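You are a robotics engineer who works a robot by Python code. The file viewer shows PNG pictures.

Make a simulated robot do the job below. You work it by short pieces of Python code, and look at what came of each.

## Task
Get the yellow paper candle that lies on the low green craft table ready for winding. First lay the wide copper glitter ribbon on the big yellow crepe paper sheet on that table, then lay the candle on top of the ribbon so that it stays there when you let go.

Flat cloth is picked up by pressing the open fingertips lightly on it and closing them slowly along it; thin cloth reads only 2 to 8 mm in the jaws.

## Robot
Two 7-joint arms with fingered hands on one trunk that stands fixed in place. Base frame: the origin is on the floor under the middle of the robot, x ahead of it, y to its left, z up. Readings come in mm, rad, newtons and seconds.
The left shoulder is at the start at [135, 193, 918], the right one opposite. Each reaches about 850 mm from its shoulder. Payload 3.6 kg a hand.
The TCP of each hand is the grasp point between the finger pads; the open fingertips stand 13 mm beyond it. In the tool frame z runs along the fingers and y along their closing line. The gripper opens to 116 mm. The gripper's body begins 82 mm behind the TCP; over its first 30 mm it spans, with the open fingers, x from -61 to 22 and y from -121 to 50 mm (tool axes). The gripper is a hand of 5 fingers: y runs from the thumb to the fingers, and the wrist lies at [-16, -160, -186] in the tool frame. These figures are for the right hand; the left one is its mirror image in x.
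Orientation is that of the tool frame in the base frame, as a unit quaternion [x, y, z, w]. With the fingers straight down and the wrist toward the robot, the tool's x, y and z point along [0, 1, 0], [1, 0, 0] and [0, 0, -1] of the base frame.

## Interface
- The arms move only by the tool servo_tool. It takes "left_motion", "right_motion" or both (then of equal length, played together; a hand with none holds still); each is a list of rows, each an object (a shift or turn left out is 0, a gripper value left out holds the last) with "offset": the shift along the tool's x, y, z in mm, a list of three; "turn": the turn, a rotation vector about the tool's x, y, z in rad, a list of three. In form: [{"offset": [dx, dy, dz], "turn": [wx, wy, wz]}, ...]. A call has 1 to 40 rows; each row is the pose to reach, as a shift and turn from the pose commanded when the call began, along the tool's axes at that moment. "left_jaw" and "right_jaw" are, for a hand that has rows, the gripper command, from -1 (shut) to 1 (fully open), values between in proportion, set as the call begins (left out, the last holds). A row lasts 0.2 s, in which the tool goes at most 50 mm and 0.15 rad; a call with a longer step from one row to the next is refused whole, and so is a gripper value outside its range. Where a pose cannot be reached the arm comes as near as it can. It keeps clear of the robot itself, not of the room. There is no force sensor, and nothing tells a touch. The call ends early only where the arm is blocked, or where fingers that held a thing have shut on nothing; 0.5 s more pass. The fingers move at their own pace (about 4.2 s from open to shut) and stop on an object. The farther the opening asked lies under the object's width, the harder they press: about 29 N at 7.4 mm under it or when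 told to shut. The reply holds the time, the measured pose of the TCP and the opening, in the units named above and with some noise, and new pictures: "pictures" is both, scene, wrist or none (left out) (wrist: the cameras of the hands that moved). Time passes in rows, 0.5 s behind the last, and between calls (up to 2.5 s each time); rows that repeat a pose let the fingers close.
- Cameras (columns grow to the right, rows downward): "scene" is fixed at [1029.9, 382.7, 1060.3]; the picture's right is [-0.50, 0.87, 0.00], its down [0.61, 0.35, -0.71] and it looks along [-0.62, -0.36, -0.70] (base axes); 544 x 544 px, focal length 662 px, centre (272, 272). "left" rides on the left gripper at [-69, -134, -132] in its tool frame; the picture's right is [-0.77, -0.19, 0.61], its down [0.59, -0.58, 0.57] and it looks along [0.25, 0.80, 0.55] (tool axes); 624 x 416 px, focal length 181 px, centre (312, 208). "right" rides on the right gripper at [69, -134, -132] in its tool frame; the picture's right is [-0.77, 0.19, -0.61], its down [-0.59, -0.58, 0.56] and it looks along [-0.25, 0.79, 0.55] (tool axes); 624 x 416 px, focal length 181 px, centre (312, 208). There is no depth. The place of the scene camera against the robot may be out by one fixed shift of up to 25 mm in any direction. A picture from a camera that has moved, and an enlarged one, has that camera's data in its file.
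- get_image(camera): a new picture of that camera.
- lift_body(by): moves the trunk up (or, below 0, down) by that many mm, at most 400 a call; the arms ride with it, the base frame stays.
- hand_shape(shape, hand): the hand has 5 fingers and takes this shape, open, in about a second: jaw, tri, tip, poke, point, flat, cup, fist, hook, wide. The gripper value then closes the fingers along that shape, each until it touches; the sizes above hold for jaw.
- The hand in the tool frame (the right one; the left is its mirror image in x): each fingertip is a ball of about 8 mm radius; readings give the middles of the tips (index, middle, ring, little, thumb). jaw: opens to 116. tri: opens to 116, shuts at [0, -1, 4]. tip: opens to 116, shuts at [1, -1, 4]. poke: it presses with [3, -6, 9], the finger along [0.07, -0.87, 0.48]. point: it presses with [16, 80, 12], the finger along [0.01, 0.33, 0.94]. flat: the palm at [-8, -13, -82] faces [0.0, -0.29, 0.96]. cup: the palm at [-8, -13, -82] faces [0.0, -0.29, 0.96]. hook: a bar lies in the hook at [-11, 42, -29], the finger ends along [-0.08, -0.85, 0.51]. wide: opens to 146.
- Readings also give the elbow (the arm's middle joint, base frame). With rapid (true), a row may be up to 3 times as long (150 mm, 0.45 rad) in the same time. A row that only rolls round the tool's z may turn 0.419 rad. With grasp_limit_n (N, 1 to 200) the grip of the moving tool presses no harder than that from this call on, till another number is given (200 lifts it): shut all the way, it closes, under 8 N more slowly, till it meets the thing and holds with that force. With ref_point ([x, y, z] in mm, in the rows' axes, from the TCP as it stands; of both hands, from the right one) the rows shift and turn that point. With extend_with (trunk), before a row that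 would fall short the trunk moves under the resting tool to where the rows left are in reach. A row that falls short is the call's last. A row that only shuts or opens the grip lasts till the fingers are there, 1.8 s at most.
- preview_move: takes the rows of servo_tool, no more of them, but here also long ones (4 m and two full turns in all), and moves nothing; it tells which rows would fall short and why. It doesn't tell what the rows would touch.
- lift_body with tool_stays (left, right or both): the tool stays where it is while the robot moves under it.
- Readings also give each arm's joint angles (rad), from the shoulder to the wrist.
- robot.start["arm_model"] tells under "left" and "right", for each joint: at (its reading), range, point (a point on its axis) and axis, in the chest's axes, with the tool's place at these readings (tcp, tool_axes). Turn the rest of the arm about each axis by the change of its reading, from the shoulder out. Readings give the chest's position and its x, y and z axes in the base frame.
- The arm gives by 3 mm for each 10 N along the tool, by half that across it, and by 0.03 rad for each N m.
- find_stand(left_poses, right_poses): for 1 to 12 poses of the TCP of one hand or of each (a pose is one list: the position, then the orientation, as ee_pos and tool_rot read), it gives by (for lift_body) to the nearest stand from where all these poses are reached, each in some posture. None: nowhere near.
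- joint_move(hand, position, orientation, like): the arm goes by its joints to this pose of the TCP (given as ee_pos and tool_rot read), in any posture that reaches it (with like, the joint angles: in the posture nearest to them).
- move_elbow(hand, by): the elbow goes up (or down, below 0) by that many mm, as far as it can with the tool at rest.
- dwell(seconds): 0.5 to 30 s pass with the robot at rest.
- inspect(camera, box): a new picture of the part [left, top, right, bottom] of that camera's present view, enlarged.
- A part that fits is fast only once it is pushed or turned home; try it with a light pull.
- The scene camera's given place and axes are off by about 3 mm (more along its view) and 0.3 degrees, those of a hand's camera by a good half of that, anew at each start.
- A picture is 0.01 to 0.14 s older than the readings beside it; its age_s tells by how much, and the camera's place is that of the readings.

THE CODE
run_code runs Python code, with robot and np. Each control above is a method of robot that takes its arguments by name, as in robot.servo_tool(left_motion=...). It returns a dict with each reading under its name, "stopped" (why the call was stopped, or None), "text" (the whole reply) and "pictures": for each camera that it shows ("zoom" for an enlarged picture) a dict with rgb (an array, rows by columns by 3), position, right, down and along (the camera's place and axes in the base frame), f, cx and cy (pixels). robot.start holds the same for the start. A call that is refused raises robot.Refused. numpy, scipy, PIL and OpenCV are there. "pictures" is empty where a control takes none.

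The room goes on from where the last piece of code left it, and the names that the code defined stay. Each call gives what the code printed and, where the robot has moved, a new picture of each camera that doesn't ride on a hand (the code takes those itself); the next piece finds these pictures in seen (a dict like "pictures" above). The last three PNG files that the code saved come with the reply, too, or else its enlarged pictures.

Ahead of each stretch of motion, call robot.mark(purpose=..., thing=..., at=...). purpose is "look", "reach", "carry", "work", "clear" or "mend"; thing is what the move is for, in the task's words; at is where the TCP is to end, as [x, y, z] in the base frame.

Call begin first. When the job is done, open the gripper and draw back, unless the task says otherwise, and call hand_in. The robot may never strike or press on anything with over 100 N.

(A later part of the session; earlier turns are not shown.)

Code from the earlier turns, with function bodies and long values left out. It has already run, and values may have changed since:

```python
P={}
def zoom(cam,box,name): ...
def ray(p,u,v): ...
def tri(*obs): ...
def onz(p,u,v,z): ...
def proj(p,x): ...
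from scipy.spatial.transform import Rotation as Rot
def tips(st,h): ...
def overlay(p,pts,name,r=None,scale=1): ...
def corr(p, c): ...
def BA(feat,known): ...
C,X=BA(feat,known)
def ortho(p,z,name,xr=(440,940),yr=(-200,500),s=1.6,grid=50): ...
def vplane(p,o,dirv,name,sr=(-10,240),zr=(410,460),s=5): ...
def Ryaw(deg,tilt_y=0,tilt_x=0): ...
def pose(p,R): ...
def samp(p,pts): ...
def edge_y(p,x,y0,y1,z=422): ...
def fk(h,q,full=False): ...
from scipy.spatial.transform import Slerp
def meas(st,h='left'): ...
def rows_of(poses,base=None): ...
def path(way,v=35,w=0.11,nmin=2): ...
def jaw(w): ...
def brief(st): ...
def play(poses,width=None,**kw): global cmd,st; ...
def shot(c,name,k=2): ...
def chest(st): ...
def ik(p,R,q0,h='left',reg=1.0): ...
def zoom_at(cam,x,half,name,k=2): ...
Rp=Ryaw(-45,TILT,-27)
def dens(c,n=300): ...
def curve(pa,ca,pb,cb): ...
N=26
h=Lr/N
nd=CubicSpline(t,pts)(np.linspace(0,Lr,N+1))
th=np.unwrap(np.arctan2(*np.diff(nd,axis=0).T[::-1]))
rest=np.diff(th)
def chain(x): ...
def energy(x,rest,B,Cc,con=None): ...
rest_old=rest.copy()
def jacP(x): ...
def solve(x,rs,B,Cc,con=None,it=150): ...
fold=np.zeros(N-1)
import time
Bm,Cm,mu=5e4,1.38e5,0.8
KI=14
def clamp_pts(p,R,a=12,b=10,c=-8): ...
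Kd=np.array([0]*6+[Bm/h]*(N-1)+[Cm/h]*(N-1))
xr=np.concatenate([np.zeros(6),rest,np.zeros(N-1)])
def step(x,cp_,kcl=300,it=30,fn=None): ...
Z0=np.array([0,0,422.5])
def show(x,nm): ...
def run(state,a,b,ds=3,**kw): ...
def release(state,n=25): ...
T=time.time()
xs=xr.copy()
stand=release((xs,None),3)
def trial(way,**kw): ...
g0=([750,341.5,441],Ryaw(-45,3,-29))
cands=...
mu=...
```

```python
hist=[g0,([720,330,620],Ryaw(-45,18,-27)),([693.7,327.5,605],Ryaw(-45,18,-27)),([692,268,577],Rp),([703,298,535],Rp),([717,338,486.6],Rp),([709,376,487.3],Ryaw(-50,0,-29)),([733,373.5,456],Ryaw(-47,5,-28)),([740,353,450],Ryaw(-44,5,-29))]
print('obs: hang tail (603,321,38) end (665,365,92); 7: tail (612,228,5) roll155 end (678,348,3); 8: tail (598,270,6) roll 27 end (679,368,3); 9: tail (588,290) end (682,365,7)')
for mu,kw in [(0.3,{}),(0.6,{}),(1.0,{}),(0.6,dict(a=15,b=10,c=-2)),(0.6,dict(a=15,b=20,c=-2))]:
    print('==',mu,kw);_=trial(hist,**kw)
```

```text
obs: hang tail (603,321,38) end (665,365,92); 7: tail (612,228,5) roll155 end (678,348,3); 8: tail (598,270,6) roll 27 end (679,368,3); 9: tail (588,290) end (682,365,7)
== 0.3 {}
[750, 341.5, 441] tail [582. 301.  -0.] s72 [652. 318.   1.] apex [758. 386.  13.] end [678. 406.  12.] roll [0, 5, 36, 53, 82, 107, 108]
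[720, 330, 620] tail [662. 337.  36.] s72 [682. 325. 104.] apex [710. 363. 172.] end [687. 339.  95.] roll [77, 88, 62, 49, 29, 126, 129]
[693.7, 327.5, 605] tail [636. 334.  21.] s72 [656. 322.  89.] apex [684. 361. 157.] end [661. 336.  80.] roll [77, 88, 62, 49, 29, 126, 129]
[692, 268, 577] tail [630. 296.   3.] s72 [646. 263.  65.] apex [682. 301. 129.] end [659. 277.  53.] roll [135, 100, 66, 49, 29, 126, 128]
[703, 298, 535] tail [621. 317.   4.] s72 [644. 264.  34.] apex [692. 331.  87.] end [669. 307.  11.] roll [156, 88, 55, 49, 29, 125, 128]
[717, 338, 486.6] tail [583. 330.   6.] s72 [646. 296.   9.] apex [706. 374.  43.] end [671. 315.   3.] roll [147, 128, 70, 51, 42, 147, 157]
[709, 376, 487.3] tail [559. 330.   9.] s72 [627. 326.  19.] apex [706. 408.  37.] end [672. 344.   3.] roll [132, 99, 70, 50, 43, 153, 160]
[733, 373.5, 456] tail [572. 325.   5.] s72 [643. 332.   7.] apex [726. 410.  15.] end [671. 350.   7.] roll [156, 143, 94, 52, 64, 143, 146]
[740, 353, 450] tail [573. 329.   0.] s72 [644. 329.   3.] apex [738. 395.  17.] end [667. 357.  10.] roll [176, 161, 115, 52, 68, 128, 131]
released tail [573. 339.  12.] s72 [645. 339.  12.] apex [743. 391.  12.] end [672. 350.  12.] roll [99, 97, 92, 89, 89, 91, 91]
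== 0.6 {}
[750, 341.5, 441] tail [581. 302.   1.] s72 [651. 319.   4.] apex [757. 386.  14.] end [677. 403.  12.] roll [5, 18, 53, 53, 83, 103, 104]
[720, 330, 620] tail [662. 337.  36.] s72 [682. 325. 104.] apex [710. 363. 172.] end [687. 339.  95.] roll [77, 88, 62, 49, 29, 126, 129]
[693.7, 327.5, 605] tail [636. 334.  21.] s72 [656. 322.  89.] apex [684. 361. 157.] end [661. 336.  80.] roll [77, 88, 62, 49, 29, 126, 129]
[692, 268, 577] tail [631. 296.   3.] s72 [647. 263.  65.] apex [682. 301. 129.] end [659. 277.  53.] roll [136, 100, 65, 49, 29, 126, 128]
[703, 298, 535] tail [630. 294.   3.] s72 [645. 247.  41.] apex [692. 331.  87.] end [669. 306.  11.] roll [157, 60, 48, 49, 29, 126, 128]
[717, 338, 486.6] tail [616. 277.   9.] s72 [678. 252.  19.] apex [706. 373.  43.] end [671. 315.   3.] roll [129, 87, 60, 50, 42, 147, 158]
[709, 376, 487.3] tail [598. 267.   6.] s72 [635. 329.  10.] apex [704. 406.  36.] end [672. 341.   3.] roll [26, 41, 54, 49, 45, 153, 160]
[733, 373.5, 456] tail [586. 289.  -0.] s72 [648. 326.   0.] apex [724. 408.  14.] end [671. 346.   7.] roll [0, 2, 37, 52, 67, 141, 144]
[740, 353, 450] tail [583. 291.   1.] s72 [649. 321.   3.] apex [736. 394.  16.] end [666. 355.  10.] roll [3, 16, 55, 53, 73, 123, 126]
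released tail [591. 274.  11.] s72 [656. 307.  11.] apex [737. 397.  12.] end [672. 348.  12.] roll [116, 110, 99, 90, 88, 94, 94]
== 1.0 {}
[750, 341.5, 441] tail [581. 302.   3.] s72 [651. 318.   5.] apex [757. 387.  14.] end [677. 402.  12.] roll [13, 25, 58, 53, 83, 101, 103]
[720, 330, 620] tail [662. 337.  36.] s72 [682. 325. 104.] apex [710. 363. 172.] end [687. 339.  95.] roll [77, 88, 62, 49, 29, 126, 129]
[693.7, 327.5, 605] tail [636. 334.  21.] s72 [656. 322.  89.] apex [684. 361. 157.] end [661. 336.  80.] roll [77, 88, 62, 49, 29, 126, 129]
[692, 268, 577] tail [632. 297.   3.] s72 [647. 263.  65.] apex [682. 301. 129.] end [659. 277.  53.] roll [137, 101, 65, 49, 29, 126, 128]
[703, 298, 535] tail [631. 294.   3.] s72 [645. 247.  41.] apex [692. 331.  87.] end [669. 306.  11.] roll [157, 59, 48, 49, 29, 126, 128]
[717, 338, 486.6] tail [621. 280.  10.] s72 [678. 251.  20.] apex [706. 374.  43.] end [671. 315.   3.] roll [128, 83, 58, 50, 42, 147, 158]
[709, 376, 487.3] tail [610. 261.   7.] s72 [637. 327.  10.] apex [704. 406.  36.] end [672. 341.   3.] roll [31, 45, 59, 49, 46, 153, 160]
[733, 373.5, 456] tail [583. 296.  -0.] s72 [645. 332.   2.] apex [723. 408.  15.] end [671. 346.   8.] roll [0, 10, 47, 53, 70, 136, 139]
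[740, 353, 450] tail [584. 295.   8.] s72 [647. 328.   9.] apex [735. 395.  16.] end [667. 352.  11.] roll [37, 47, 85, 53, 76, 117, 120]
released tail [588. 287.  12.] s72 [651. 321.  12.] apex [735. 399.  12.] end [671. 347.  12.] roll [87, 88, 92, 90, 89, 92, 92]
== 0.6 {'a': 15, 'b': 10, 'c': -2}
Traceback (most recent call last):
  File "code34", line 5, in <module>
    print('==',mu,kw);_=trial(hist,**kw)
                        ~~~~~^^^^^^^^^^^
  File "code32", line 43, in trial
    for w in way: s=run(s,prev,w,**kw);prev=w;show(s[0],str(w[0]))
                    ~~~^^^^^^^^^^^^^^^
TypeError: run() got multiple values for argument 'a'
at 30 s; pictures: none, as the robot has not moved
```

```python
def rolls(x):
    Rs=chain(x)[4];return np.array([np.degrees(np.arctan2(R[2,1],R[2,2])) for R in Rs])
def reach(w): return np.linalg.norm(np.array(w[0])+w[1]@[16,-160,-186]-[195,190,810]).round()
cands={
'F':[g0,([735,325,545],Ryaw(-52,3,-33)),([740,335,500],Ryaw(-54,3,-35)),([738,360,447],Ryaw(-54,5,-35))],
'G':[g0,([735,315,545],Ryaw(-54,3,-33)),([740,325,490],Ryaw(-56,3,-36)),([738,352,447],Ryaw(-56,5,-38))],
'H':[g0,([735,315,545],Ryaw(-54,10,-33)),([740,325,490],Ryaw(-58,10,-36)),([738,352,447],Ryaw(-58,12,-38))],
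'I':[g0,([735,305,545],Ryaw(-54,10,-33)),([740,320,490],Ryaw(-58,12,-38)),([742,352,447],Ryaw(-60,16,-40))],
}
for k,wy in cands.items():
  print('=====',k,[reach(w) for w in wy])
  for mu in [0.45,0.75]:
    print('==',k,mu);_=trial(wy)
```

```text
===== F [np.float64(582.0), np.float64(551.0), np.float64(589.0), np.float64(620.0)]
== F 0.45
[750, 341.5, 441] tail [581. 302.  -0.] s72 [651. 319.   2.] apex [757. 386.  14.] end [677. 404.  12.] roll [0, 12, 47, 53, 82, 105, 106]
[735, 325, 545] tail [620. 300.   2.] s72 [677. 317.  40.] apex [736. 359.  94.] end [703. 345.  19.] roll [12, 39, 51, 45, 33, 124, 126]
[740, 335, 500] tail [618. 297.   1.] s72 [680. 332.   4.] apex [752. 374.  58.] end [703. 348.   3.] roll [4, 22, 91, 44, 33, 142, 157]
[738, 360, 447] tail [587. 279.  -0.] s72 [650. 313.  -0.] apex [755. 398.  15.] end [698. 344.   4.] roll [0, 0, 16, 45, 41, 159, 163]
released tail [592. 271.  -0.] s72 [650. 314.  -0.] apex [760. 399.   9.] end [690. 358.   0.] roll [0, 0, 0, 1, 5, 179, 179]
== F 0.75
[750, 341.5, 441] tail [581. 302.   2.] s72 [651. 318.   4.] apex [757. 386.  14.] end [677. 403.  12.] roll [9, 22, 55, 53, 83, 102, 104]
[735, 325, 545] tail [618. 303.   2.] s72 [675. 317.  41.] apex [736. 359.  94.] end [703. 345.  19.] roll [12, 38, 51, 45, 33, 124, 126]
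[740, 335, 500] tail [618. 303.  -0.] s72 [684. 332.   2.] apex [753. 374.  59.] end [705. 350.   3.] roll [0, 16, 92, 44, 33, 141, 157]
[738, 360, 447] tail [619. 295.  -0.] s72 [681. 331.  -0.] apex [761. 398.  21.] end [704. 351.   4.] roll [0, 0, 15, 44, 37, 158, 163]
released tail [621. 292.  -0.] s72 [681. 332.  -0.] apex [774. 402.   2.] end [699. 365.   0.] roll [0, 0, 1, 5, 32, 179, 179]
===== G [np.float64(582.0), np.float64(553.0), np.float64(597.0), np.float64(629.0)]
== G 0.45
[750, 341.5, 441] tail [581. 302.  -0.] s72 [651. 319.   2.] apex [757. 386.  14.] end [677. 404.  12.] roll [0, 12, 47, 53, 82, 105, 106]
[735, 315, 545] tail [619. 299.   1.] s72 [677. 311.  40.] apex [738. 349.  94.] end [704. 336.  19.] roll [11, 39, 52, 45, 33, 124, 126]
[740, 325, 490] tail [614. 294.   1.] s72 [678. 325.   2.] apex [755. 363.  49.] end [702. 337.   2.] roll [2, 18, 106, 43, 34, 146, 160]
[738, 352, 447] tail [585. 275.  -0.] s72 [649. 307.  -0.] apex [756. 388.  13.] end [698. 333.   2.] roll [0, 0, 14, 42, 36, 166, 169]
released tail [591. 265.  -0.] s72 [649. 307.  -0.] apex [759. 389.   8.] end [693. 342.   0.] roll [0, 0, 0, 1, 3, 179, 179]
== G 0.75
[750, 341.5, 441] tail [581. 302.   2.] s72 [651. 318.   4.] apex [757. 386.  14.] end [677. 403.  12.] roll [9, 22, 55, 53, 83, 102, 104]
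[735, 315, 545] tail [617. 303.   2.] s72 [675. 311.  41.] apex [738. 349.  94.] end [704. 337.  19.] roll [11, 38, 53, 45, 33, 124, 126]
[740, 325, 490] tail [617. 301.  -0.] s72 [685. 325.   1.] apex [757. 364.  51.] end [705. 340.   2.] roll [0, 8, 119, 43, 33, 145, 160]
[738, 352, 447] tail [618. 294.  -0.] s72 [683. 324.  -0.] apex [762. 388.  19.] end [704. 341.   2.] roll [0, 0, 2, 40, 31, 167, 171]
released tail [620. 289.  -0.] s72 [682. 325.  -0.] apex [777. 389.   1.] end [701. 355.   0.] roll [0, 0, 1, 5, 39, 179, 179]
===== H [np.float64(582.0), np.float64(532.0), np.float64(584.0), np.float64(618.0)]
== H 0.45
[750, 341.5, 441] tail [581. 302.  -0.] s72 [651. 319.   2.] apex [757. 386.  14.] end [677. 404.  12.] roll [0, 12, 47, 53, 82, 105, 106]
[735, 315, 545] tail [621. 294.   1.] s72 [678. 309.  38.] apex [735. 349.  95.] end [704. 333.  19.] roll [10, 40, 58, 45, 31, 126, 128]
[740, 325, 490] tail [617. 288.  -0.] s72 [680. 322.   2.] apex [753. 364.  51.] end [704. 334.   2.] roll [0, 14, 111, 43, 31, 147, 162]
[738, 352, 447] tail [591. 266.  -0.] s72 [653. 301.  -0.] apex [753. 389.  14.] end [701. 330.   2.] roll [0, 0, 9, 42, 33, 168, 171]
released tail [596. 259.  -0.] s72 [653. 302.  -0.] apex [761. 387.   8.] end [693. 343.   0.] roll [0, 0, 0, 1, 4, 179, 179]
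== H 0.75
[750, 341.5, 441] tail [581. 302.   2.] s72 [651. 318.   4.] apex [757. 386.  14.] end [677. 403.  12.] roll [9, 22, 55, 53, 83, 102, 104]
[735, 315, 545] tail [619. 300.   1.] s72 [677. 310.  38.] apex [735. 349.  95.] end [704. 333.  19.] roll [9, 39, 60, 45, 31, 126, 128]
[740, 325, 490] tail [619. 298.  -0.] s72 [686. 323.   0.] apex [754. 365.  52.] end [706. 337.   2.] roll [0, 6, 125, 42, 31, 146, 162]
[738, 352, 447] tail [620. 288.  -0.] s72 [685. 320.  -0.] apex [758. 390.  19.] end [706. 338.   1.] roll [0, 0, 0, 39, 29, 169, 173]
released tail [622. 284.  -0.] s72 [683. 322.  -0.] apex [777. 388.   1.] end [700. 355.   0.] roll [0, 0, 1, 5, 40, 179, 179]
===== I [np.float64(582.0), np.float64(526.0), np.float64(580.0), np.float64(622.0)]
== I 0.45
[750, 341.5, 441] tail [581. 302.  -0.] s72 [651. 319.   2.] apex [757. 386.  14.] end [677. 404.  12.] roll [0, 12, 47, 53, 82, 105, 106]
[735, 305, 545] tail [621. 292.   1.] s72 [679. 302.  37.] apex [735. 339.  95.] end [704. 323.  19.] roll [9, 41, 61, 45, 31, 126, 128]
[740, 320, 490] tail [616. 284.  -0.] s72 [680. 315.   1.] apex [752. 359.  50.] end [705. 325.   2.] roll [0, 11, 111, 40, 30, 150, 164]
[742, 352, 447] tail [599. 259.  -0.] s72 [660. 298.  -0.] apex [753. 387.  10.] end [702. 323.   1.] roll [0, 0, 5, 39, 33, 171, 174]
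released tail [605. 251.  -0.] s72 [659. 298.  -0.] apex [759. 386.   6.] end [696. 333.   0.] roll [0, 0, 0, 1, 2, 179, 179]
== I 0.75
[750, 341.5, 441] tail [581. 302.   2.] s72 [651. 318.   4.] apex [757. 386.  14.] end [677. 403.  12.] roll [9, 22, 55, 53, 83, 102, 104]
[735, 305, 545] tail [619. 299.   1.] s72 [678. 304.  38.] apex [735. 339.  95.] end [704. 323.  19.] roll [9, 41, 64, 45, 31, 126, 128]
[740, 320, 490] tail [619. 296.  -0.] s72 [688. 316.  -0.] apex [753. 360.  51.] end [707. 329.   2.] roll [0, 3, 131, 40, 29, 149, 164]
[742, 352, 447] tail [622. 271.  -0.] s72 [682. 309.  -0.] apex [757. 389.  14.] end [706. 329.   0.] roll [0, 0, -1, 35, 26, 175, 179]
released tail [624. 267.  -0.] s72 [681. 310.  -0.] apex [773. 387.   2.] end [700. 345.   0.] roll [0, 0, 0, 5, 27, 179, 179]
at 30 s; pictures: none, as the robot has not moved
```

```python
wy=[g0,([733,312,540],Ryaw(-52,8,-33)),([737,322,492],Ryaw(-53,9,-35)),([737,352,448],Ryaw(-52,11,-35))]
print([reach(w) for w in wy])
for mu in [0.4,0.6,0.8,1.0]:
    print('==',mu);_=trial(wy)
print(robot.preview_move(left_motion=rows_of(wy+[([717,375,470],Ryaw(-52,11,-30))]))['text'])
for nm,v in [('cam',[-69,-134,-132]),('wrist',[16,-160,-186]),('body',[-22,-121,-82]),('body2',[61,-121,-82])]: print(nm,(wy[-1][0]+wy[-1][1]@v).round())
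```

```text
[np.float64(582.0), np.float64(529.0), np.float64(562.0), np.float64(591.0)]
== 0.4
[750, 341.5, 441] tail [582. 302.  -0.] s72 [651. 319.   2.] apex [758. 386.  14.] end [678. 405.  12.] roll [0, 10, 44, 53, 82, 105, 107]
[733, 312, 540] tail [616. 292.   1.] s72 [676. 306.  33.] apex [733. 346.  90.] end [701. 330.  14.] roll [8, 38, 58, 45, 31, 125, 127]
[737, 322, 492] tail [606. 284.   0.] s72 [671. 315.   2.] apex [745. 362.  51.] end [698. 327.   2.] roll [1, 16, 91, 44, 33, 146, 161]
[737, 352, 448] tail [593. 261.  -0.] s72 [654. 299.  -0.] apex [743. 388.  11.] end [695. 322.   3.] roll [0, 0, 12, 45, 42, 162, 165]
released tail [599. 251.  -0.] s72 [653. 299.  -0.] apex [751. 387.   5.] end [686. 336.   0.] roll [0, 0, 0, 0, 3, 179, 179]
== 0.6
[750, 341.5, 441] tail [581. 302.   1.] s72 [651. 319.   4.] apex [757. 386.  14.] end [677. 403.  12.] roll [5, 18, 53, 53, 83, 103, 104]
[733, 312, 540] tail [615. 298.   1.] s72 [675. 308.  34.] apex [733. 346.  90.] end [701. 330.  14.] roll [7, 38, 60, 45, 31, 124, 127]
[737, 322, 492] tail [613. 294.  -0.] s72 [680. 319.   1.] apex [748. 363.  54.] end [702. 333.   2.] roll [0, 9, 114, 43, 31, 144, 161]
[737, 352, 448] tail [598. 256.  -0.] s72 [656. 298.  -0.] apex [750. 392.  17.] end [701. 332.   3.] roll [0, 0, 21, 45, 35, 164, 168]
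released tail [602. 252.  -0.] s72 [656. 299.  -0.] apex [759. 392.   8.] end [695. 343.   0.] roll [0, 0, 0, 2, 6, 179, 179]
== 0.8
[750, 341.5, 441] tail [581. 302.   2.] s72 [651. 318.   5.] apex [757. 387.  14.] end [677. 402.  12.] roll [9, 22, 56, 53, 83, 102, 103]
[733, 312, 540] tail [614. 301.   1.] s72 [674. 309.  35.] apex [733. 346.  90.] end [701. 331.  14.] roll [7, 37, 61, 45, 31, 124, 127]
[737, 322, 492] tail [613. 299.  -0.] s72 [682. 318.  -0.] apex [748. 363.  54.] end [702. 333.   2.] roll [0, 5, 117, 43, 31, 144, 161]
[737, 352, 448] tail [613. 293.  -0.] s72 [681. 318.  -0.] apex [751. 393.  17.] end [702. 334.   2.] roll [0, 0, -167, 41, 33, 167, 171]
released tail [618. 281.  12.] s72 [685. 306.  12.] apex [765. 389.  12.] end [712. 327.  12.] roll [91, 91, 91, 90, 89, 92, 93]
== 1.0
[750, 341.5, 441] tail [581. 302.   3.] s72 [651. 318.   5.] apex [757. 387.  14.] end [677. 402.  12.] roll [13, 25, 58, 53, 83, 101, 103]
[733, 312, 540] tail [613. 302.   1.] s72 [673. 309.  35.] apex [733. 346.  90.] end [701. 331.  14.] roll [7, 37, 62, 45, 31, 124, 127]
[737, 322, 492] tail [613. 301.  -0.] s72 [682. 318.  -0.] apex [748. 363.  54.] end [703. 334.   2.] roll [0, 4, 116, 43, 31, 144, 161]
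[737, 352, 448] tail [612. 299.  -0.] s72 [682. 318.  -0.] apex [751. 393.  17.] end [702. 335.   2.] roll [0, 0, -155, 40, 31, 168, 172]
released tail [616. 286.  12.] s72 [685. 306.  12.] apex [767. 388.  12.] end [713. 327.  12.] roll [90, 90, 90, 89, 89, 91, 92]
every row is in reach
left fingertips at the last pose, as now bent (base frame): [[727.0, 349.0, 478.0], [741.0, 361.0, 481.0], [751.0, 374.0, 489.0], [758.0, 388.0, 506.0], [704.0, 393.0, 451.0]]
cam [555. 434. 466.]
wrist [575. 527. 508.]
body [620. 442. 441.]
body2 [678. 499. 454.]
at 30 s; pictures: scene
```

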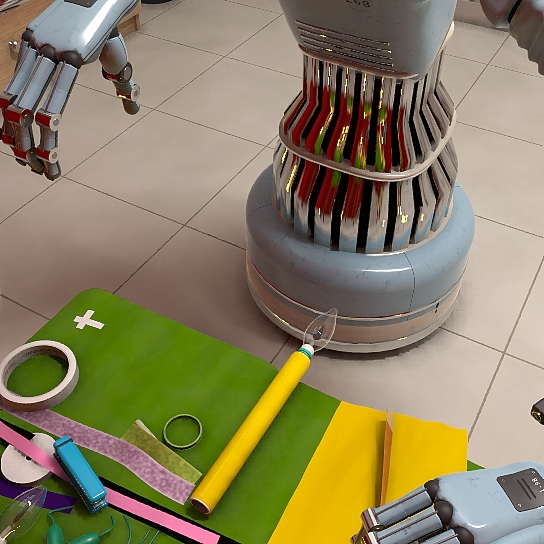

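```python
wy=[g0,([708,303,540],Ryaw(-52,8,-33)),([731,320,492],Ryaw(-53,9,-35)),([743,350,448],Ryaw(-52,11,-34))]
print([reach(w) for w in wy])
for mu in [0.4,0.6,0.8,1.0]:
    print('==',mu);_=trial(wy)
robot.mark(purpose='mend',thing='wide copper glitter ribbon',at=[749,341,441])
Rr=Ryaw(-46,4,-27)
play(path([([749,341,444.5],Rr)],v=7),width=16,grasp_limit_n=8)
zl=zoom_at('left',[740,345,440],50,'zl');zr=zoom_at('right',[740,345,440],40,'zr')
```

```text
[np.float64(582.0), np.float64(505.0), np.float64(556.0), np.float64(591.0)]
== 0.4
[750, 341.5, 441] tail [582. 302.  -0.] s72 [651. 319.   2.] apex [758. 386.  14.] end [678. 405.  12.] roll [0, 10, 44, 53, 82, 105, 107]
[708, 303, 540] tail [592. 298.   1.] s72 [653. 304.  33.] apex [708. 337.  90.] end [677. 321.  14.] roll [7, 41, 64, 45, 31, 125, 127]
[731, 320, 492] tail [591. 297.  -0.] s72 [661. 312.   1.] apex [736. 359.  49.] end [682. 326.   3.] roll [0, 9, 70, 44, 39, 144, 157]
[743, 350, 448] tail [591. 276.  -0.] s72 [656. 306.  -0.] apex [741. 385.  11.] end [682. 326.   6.] roll [0, 0, 12, 47, 62, 148, 151]
released tail [596. 260.  -0.] s72 [650. 307.  -0.] apex [742. 388.   3.] end [675. 339.   0.] roll [0, 0, 0, 1, 8, 179, 179]
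== 0.6
[750, 341.5, 441] tail [581. 302.   1.] s72 [651. 319.   4.] apex [757. 386.  14.] end [677. 403.  12.] roll [5, 18, 53, 53, 83, 103, 104]
[708, 303, 540] tail [591. 301.   0.] s72 [651. 304.  34.] apex [708. 337.  90.] end [677. 321.  14.] roll [7, 40, 65, 45, 31, 125, 127]
[731, 320, 492] tail [591. 300.  -0.] s72 [661. 312.   1.] apex [736. 359.  49.] end [682. 326.   3.] roll [0, 7, 67, 44, 39, 144, 157]
[743, 350, 448] tail [589. 281.  -0.] s72 [655. 309.  -0.] apex [742. 385.  11.] end [683. 327.   6.] roll [0, 0, 10, 47, 61, 148, 150]
released tail [594. 268.  12.] s72 [660. 296.  12.] apex [750. 376.  12.] end [691. 320.  12.] roll [97, 95, 93, 90, 88, 94, 94]
== 0.8
[750, 341.5, 441] tail [581. 302.   2.] s72 [651. 318.   5.] apex [757. 387.  14.] end [677. 402.  12.] roll [9, 22, 56, 53, 83, 102, 103]
[708, 303, 540] tail [590. 302.   1.] s72 [650. 304.  34.] apex [708. 337.  90.] end [677. 321.  14.] roll [7, 40, 66, 45, 31, 125, 127]
[731, 320, 492] tail [590. 301.  -0.] s72 [661. 312.   1.] apex [737. 359.  49.] end [682. 327.   3.] roll [0, 6, 64, 44, 39, 144, 157]
[743, 350, 448] tail [589. 281.  -0.] s72 [655. 309.  -0.] apex [742. 385.  11.] end [683. 327.   6.] roll [0, 0, 8, 46, 61, 148, 150]
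released tail [596. 265.  11.] s72 [661. 293.  12.] apex [750. 377.  12.] end [690. 321.  12.] roll [112, 107, 97, 91, 88, 96, 95]
== 1.0
[750, 341.5, 441] tail [581. 302.   3.] s72 [651. 318.   5.] apex [757. 387.  14.] end [677. 402.  12.] roll [13, 25, 58, 53, 83, 101, 103]
[708, 303, 540] tail [589. 303.   1.] s72 [649. 304.  35.] apex [708. 337.  90.] end [677. 321.  14.] roll [7, 39, 66, 45, 31, 125, 127]
[731, 320, 492] tail [589. 302.  -0.] s72 [660. 312.   1.] apex [737. 359.  49.] end [682. 327.   3.] roll [0, 6, 62, 44, 39, 144, 157]
[743, 350, 448] tail [589. 281.  -0.] s72 [656. 308.  -0.] apex [742. 385.  11.] end [683. 328.   6.] roll [0, 0, 5, 46, 61, 148, 150]
released tail [596. 267.  12.] s72 [662. 294.  12.] apex [750. 378.  12.] end [689. 322.  12.] roll [105, 102, 96, 90, 88, 96, 96]
stopped None t 31.1
{'left_ee_pos': [748.6, 339.9, 443.4], 'left_tool_rot': [0.898, 0.371, 0.119, 0.202], 'left_width': 18.4, 'left_fingertips': [[-9.0, 15.7, 5.1], [10.1, 16.4, 4.3], [27.2, 17.5, -0.3], [43.0, 20.1, -16.1], [0.8, -18.2, 5.3]], 'left_joint angles': [1.019, 1.187, -0.782, 0.869, -0.021, 0.878, 1.07], 'left_elbow': [350.7, 437.0, 678.2]}
tips [[753.9, 322.0, 445.4], [767.3, 335.4, 447.6], [778.3, 348.2, 453.3], [785.1, 362.2, 469.6], [739.8, 350.7, 430.5]]
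err [-0.4 -1.1 -1.1] [ 0.003  0.001 -0.001]
at 31 s; pictures: scene, zl.png, zr.png
```

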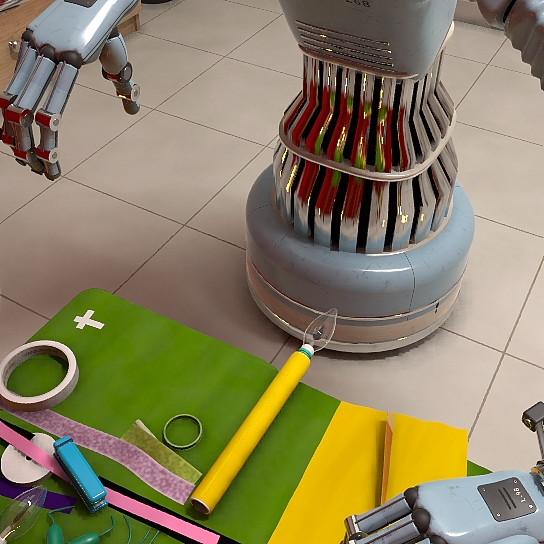

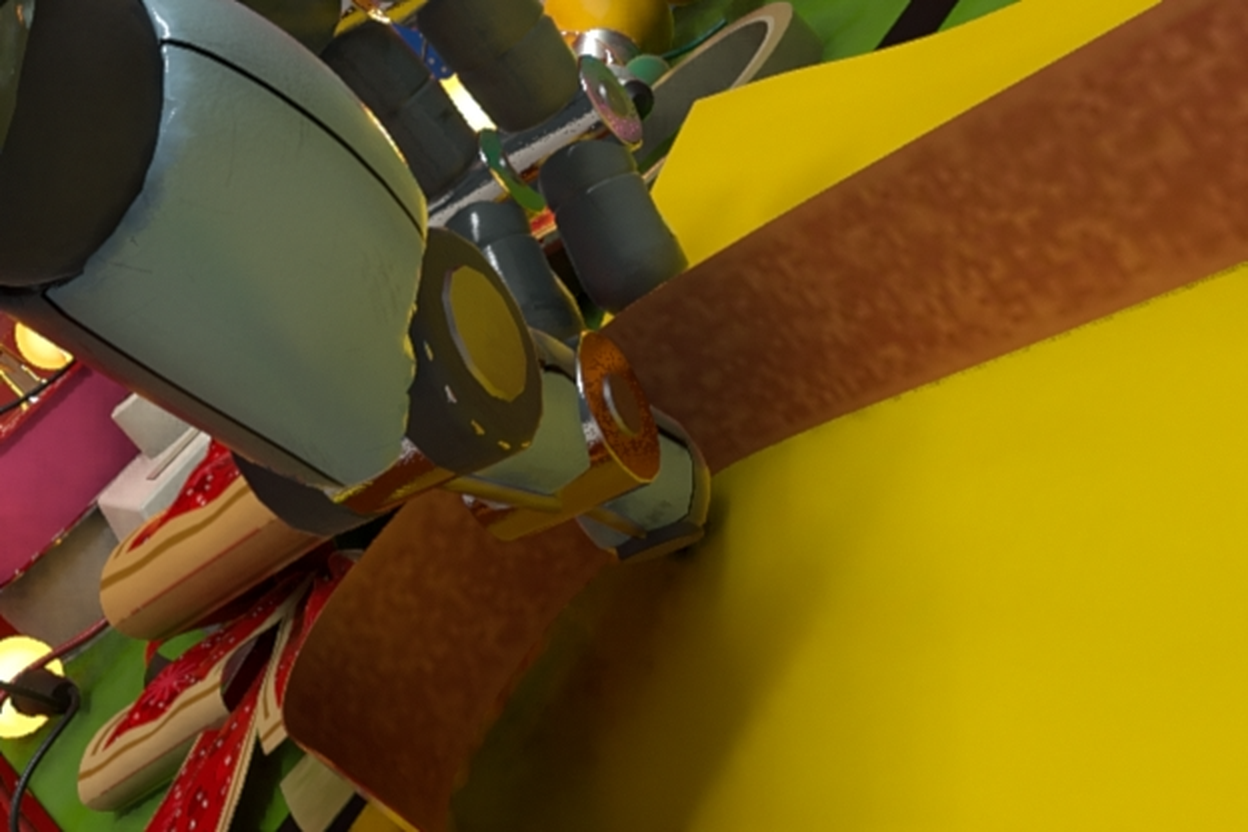

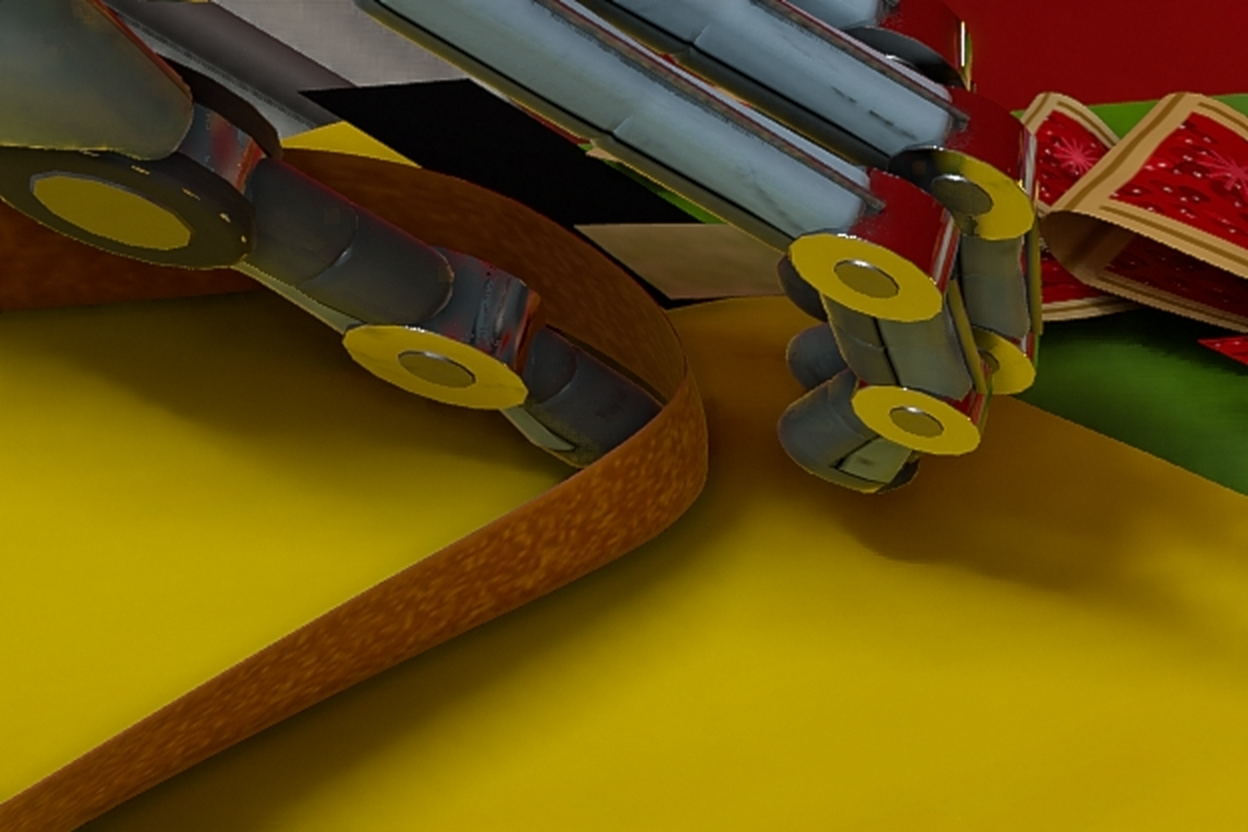

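```python
play([(np.array([749,341,z]),Rr) for z in (444.3,443.3,442,441.5,441.5)],width=0,grasp_limit_n=8)
zl=zoom_at('left',[715,360,440],70,'zl');zr=zoom_at('right',[700,330,440],60,'zr')
T=time.time()
def quiet(way,**kw):
    s=stand;prev=([750,341.5,437],Ryaw(-45,-12,10))
    for w in way: s=run(s,prev,w,ds=4);prev=w
    r0=rolls(s[0]);s=release(s,20);r=rolls(s[0]);Ps=chain(s[0])[0]
    return [int(r0[11]),int(r0[17]),int(r0[23]),int(r[14])]
for x1,y1,x2,y2,x3,y3 in [(722,300,733,315,742,352),(730,300,738,312,743,352),(722,290,735,305,743,352),(730,290,742,305,746,350),(735,305,745,318,748,350)]:
    wy=[g0,([x1,y1,540],Ryaw(-52,8,-33)),([x2,y2,492],Ryaw(-53,11,-35)),([x3,y3,450],Ryaw(-52,14,-35))];o=[]
    for mu in [0.4,0.6,0.8]: o.append(quiet(wy))
    print((x1,y1,x2,y2,x3,y3),reach(wy[-1]),o)
print(time.time()-T)
```

```text
stopped None t 33.5
{'left_ee_pos': [750.3, 339.9, 440.0], 'left_tool_rot': [0.898, 0.371, 0.119, 0.202], 'left_width': 0.2, 'left_fingertips': [[-9.2, 1.9, 5.2], [9.5, 1.6, 5.1], [28.0, 0.6, -0.9], [44.2, 3.8, -17.2], [-0.3, -8.0, 2.6]], 'left_joint angles': [1.026, 1.175, -0.785, 0.848, -0.026, 0.887, 1.068], 'left_elbow': [352.0, 433.6, 674.5]}
tips [[747.0, 330.7, 435.6], [759.8, 344.3, 436.8], [769.8, 359.8, 442.9], [777.2, 373.8, 459.8], [746.1, 344.1, 434.1]]
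err [ 1.3 -1.1 -1.5] [ 0.003  0.001 -0.001]
(722, 300, 733, 315, 742, 352) 585.0 [[12, 55, 160, 1], [10, 50, 160, 4], [8, 48, 161, 44]]
(730, 300, 738, 312, 743, 352) 586.0 [[13, 51, 165, 2], [11, 42, 166, 4], [-27, 38, 171, 90]]
(722, 290, 735, 305, 743, 352) 586.0 [[13, 64, 164, 2], [12, 57, 165, 5], [10, 55, 166, 9]]
(730, 290, 742, 305, 746, 350) 587.0 [[13, 55, 167, 2], [11, 48, 168, 5], [8, 46, 170, 9]]
(735, 305, 745, 318, 748, 350) 588.0 [[12, 46, 162, 1], [13, 40, 164, 3], [10, 38, 167, 7]]
41.247474670410156
at 34 s; pictures: scene, zl.png, zr.png
```

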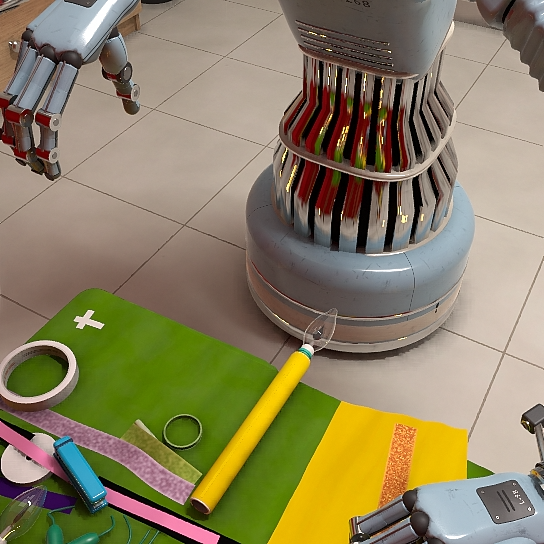

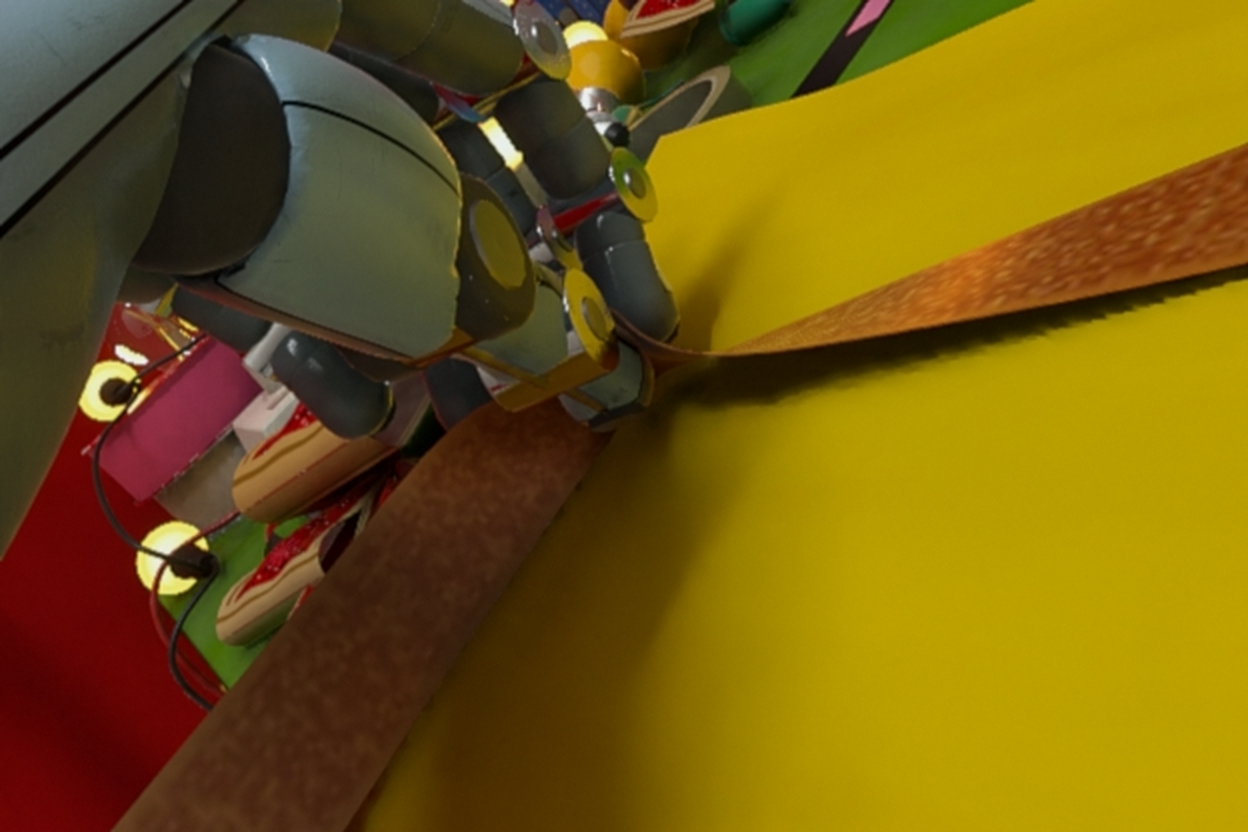

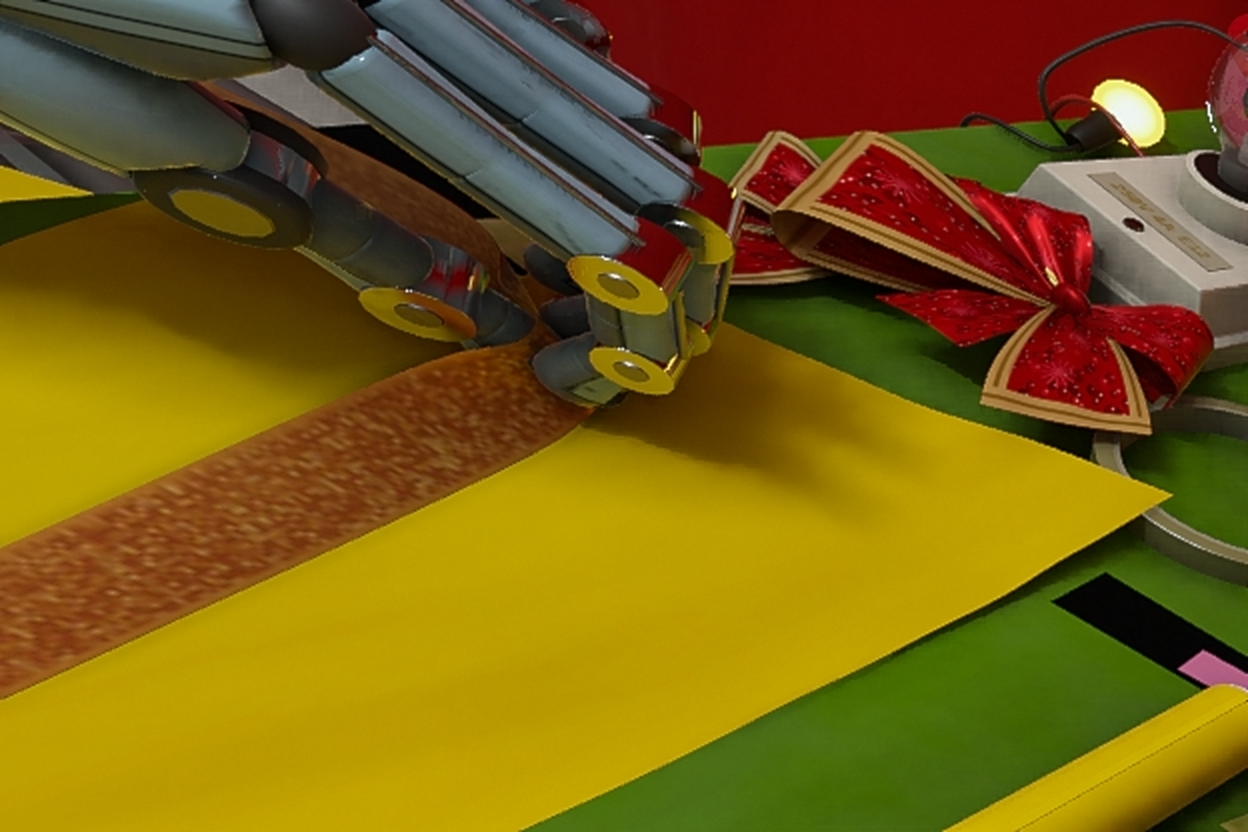

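```python
P['left11']=shot('left','left11');l11=corr(P['left11'],C['left'])
zl=zoom_at('left',[730,420,435],110,'zl');zr=zoom_at('right',[740,420,435],50,'zr')
print([onz(zl,u/2,v/2,422.5).tolist() for u,v in []])
```

```text
[]
at 34 s; pictures: left11.png, zl.png, zr.png
```

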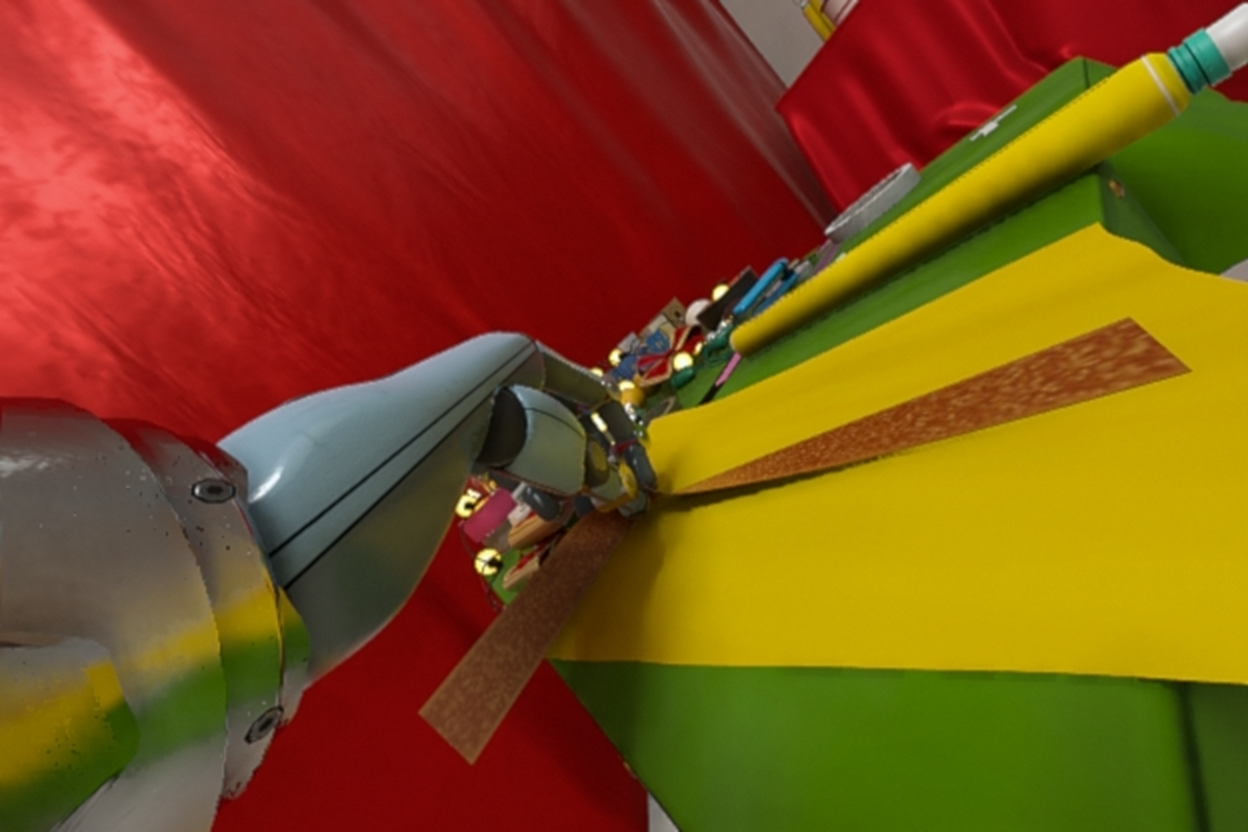

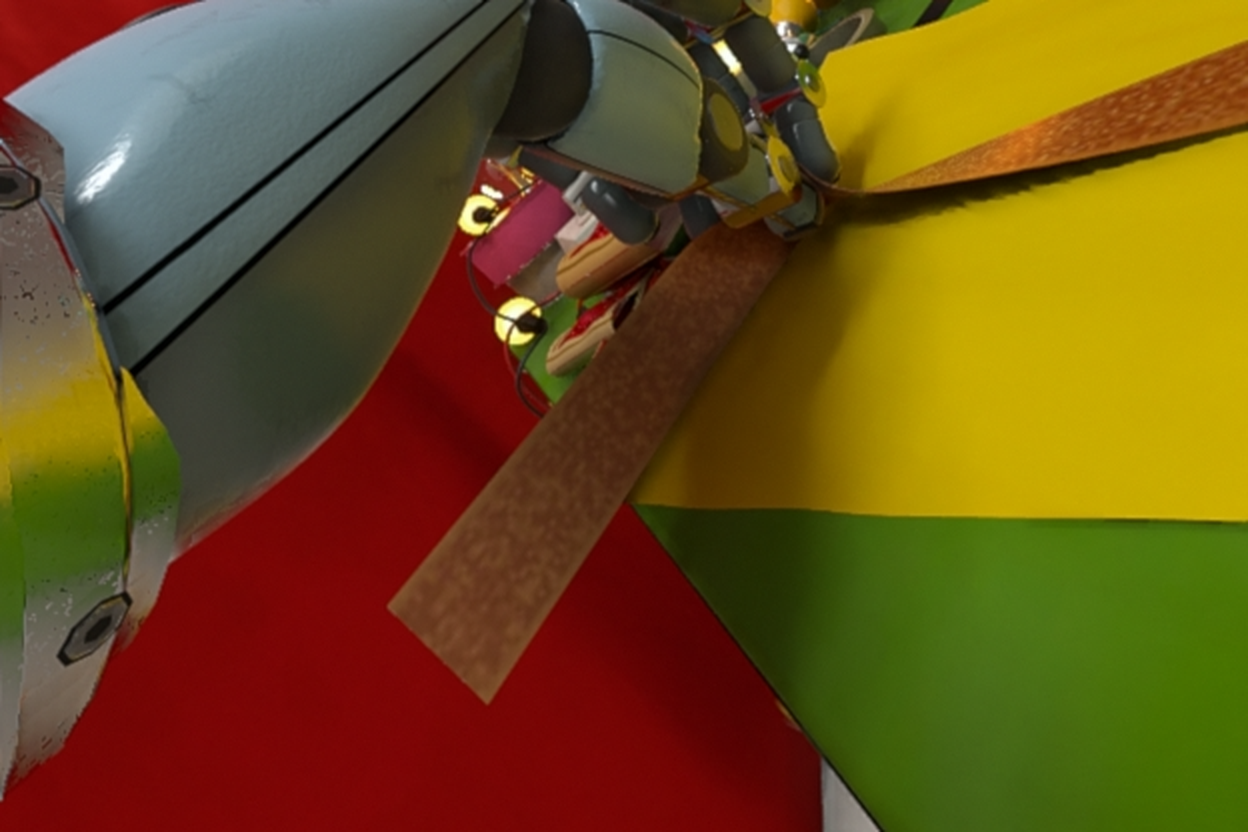

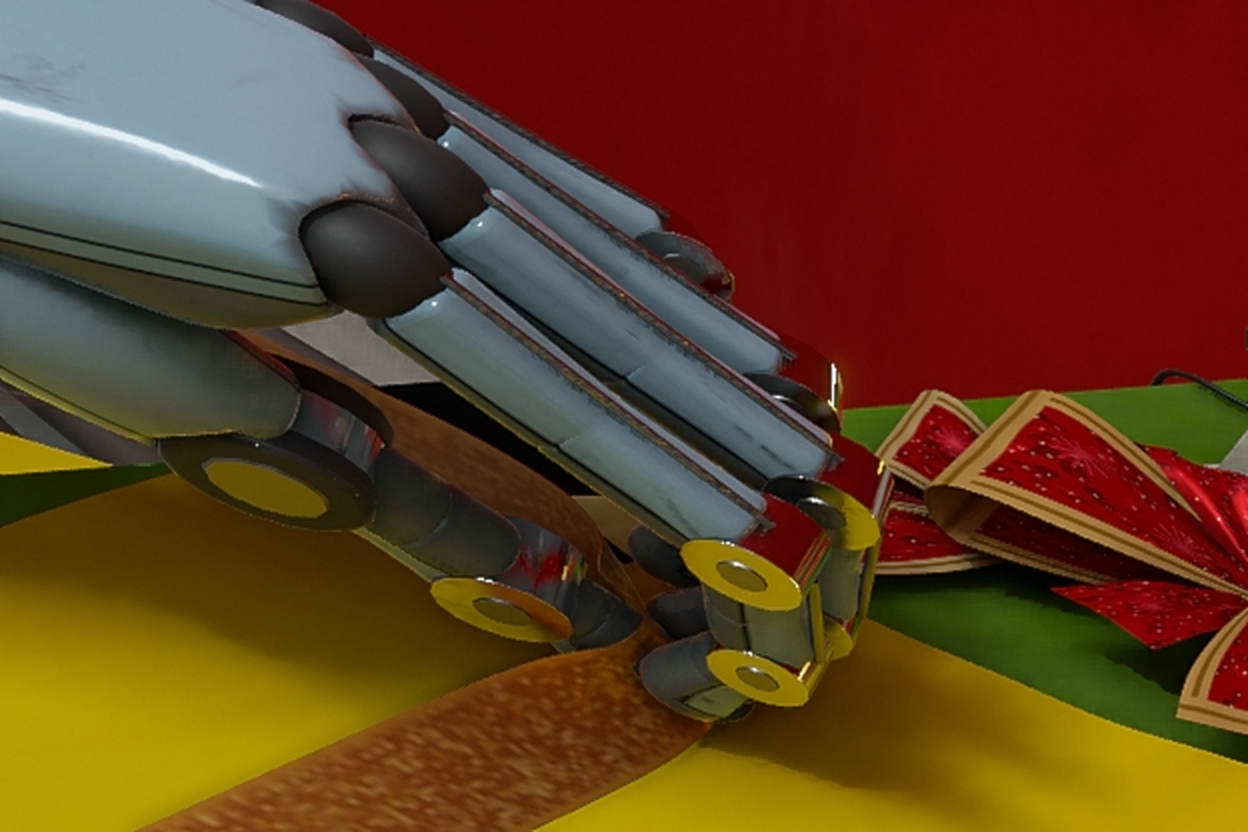

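```python
print(l11['position'])
print([onz(zl,u/2,v/2,422.5).tolist() for u,v in [(790,248),(760,295),(720,352),(680,420),(635,490),(490,705)]])
for z in [410,416,422,428]:
    a=onz(zl,490/2,705/2,z);o,d=ray(zl,387/2,607/2);b=o+d*((a-o)@d);print(a,b.round(1),np.linalg.norm(a-b).round(1))
curve(zl,[(720,225),(680,252),(640,300),(580,372),(520,445)],zr,[(635,610),(600,540),(570,500),(500,460),(400,405),(300,355),(245,330),(100,250)])
print([onz(l11,u/2,v/2,422.7).tolist() for u,v in [(1129,318),(1192,371),(900,402),(750,457)]])
```

```text
[568.48531592 414.34684984 494.56616721]
[[762.9, 349.1, 422.5], [759.6, 366.4, 422.5], [758.1, 385.4, 422.5], [752.3, 404.5, 422.5], [749.1, 421.9, 422.5], [744.1, 464.9, 422.5]]
[774.6 473.7 410. ] [782.3 474.4 441.9] 32.8
[759.9 469.5 416. ] [767.  470.1 445.6] 30.5
[745.3 465.2 422. ] [751.9 465.8 449.4] 28.2
[730.7 461.  428. ] [736.7 461.6 453.1] 25.8
(array([758.3, 360.7, 445.1]), [0.1, 0.1])
(array([763.3, 372.8, 447.7]), [0.1, 0.1])
(array([762.8, 389.4, 447.8]), [0.0, 0.0])
(array([758.1, 411.8, 448.8]), [0.0, 0.0])
(array([751.3, 430.6, 450.1]), [0.0, 0.0])
[[584.8, 290.8, 422.7], [579.1, 315.5, 422.7], [631.1, 299.7, 422.7], [691.6, 311.3, 422.7]]
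at 34 s; pictures: none, as the robot has not moved
```

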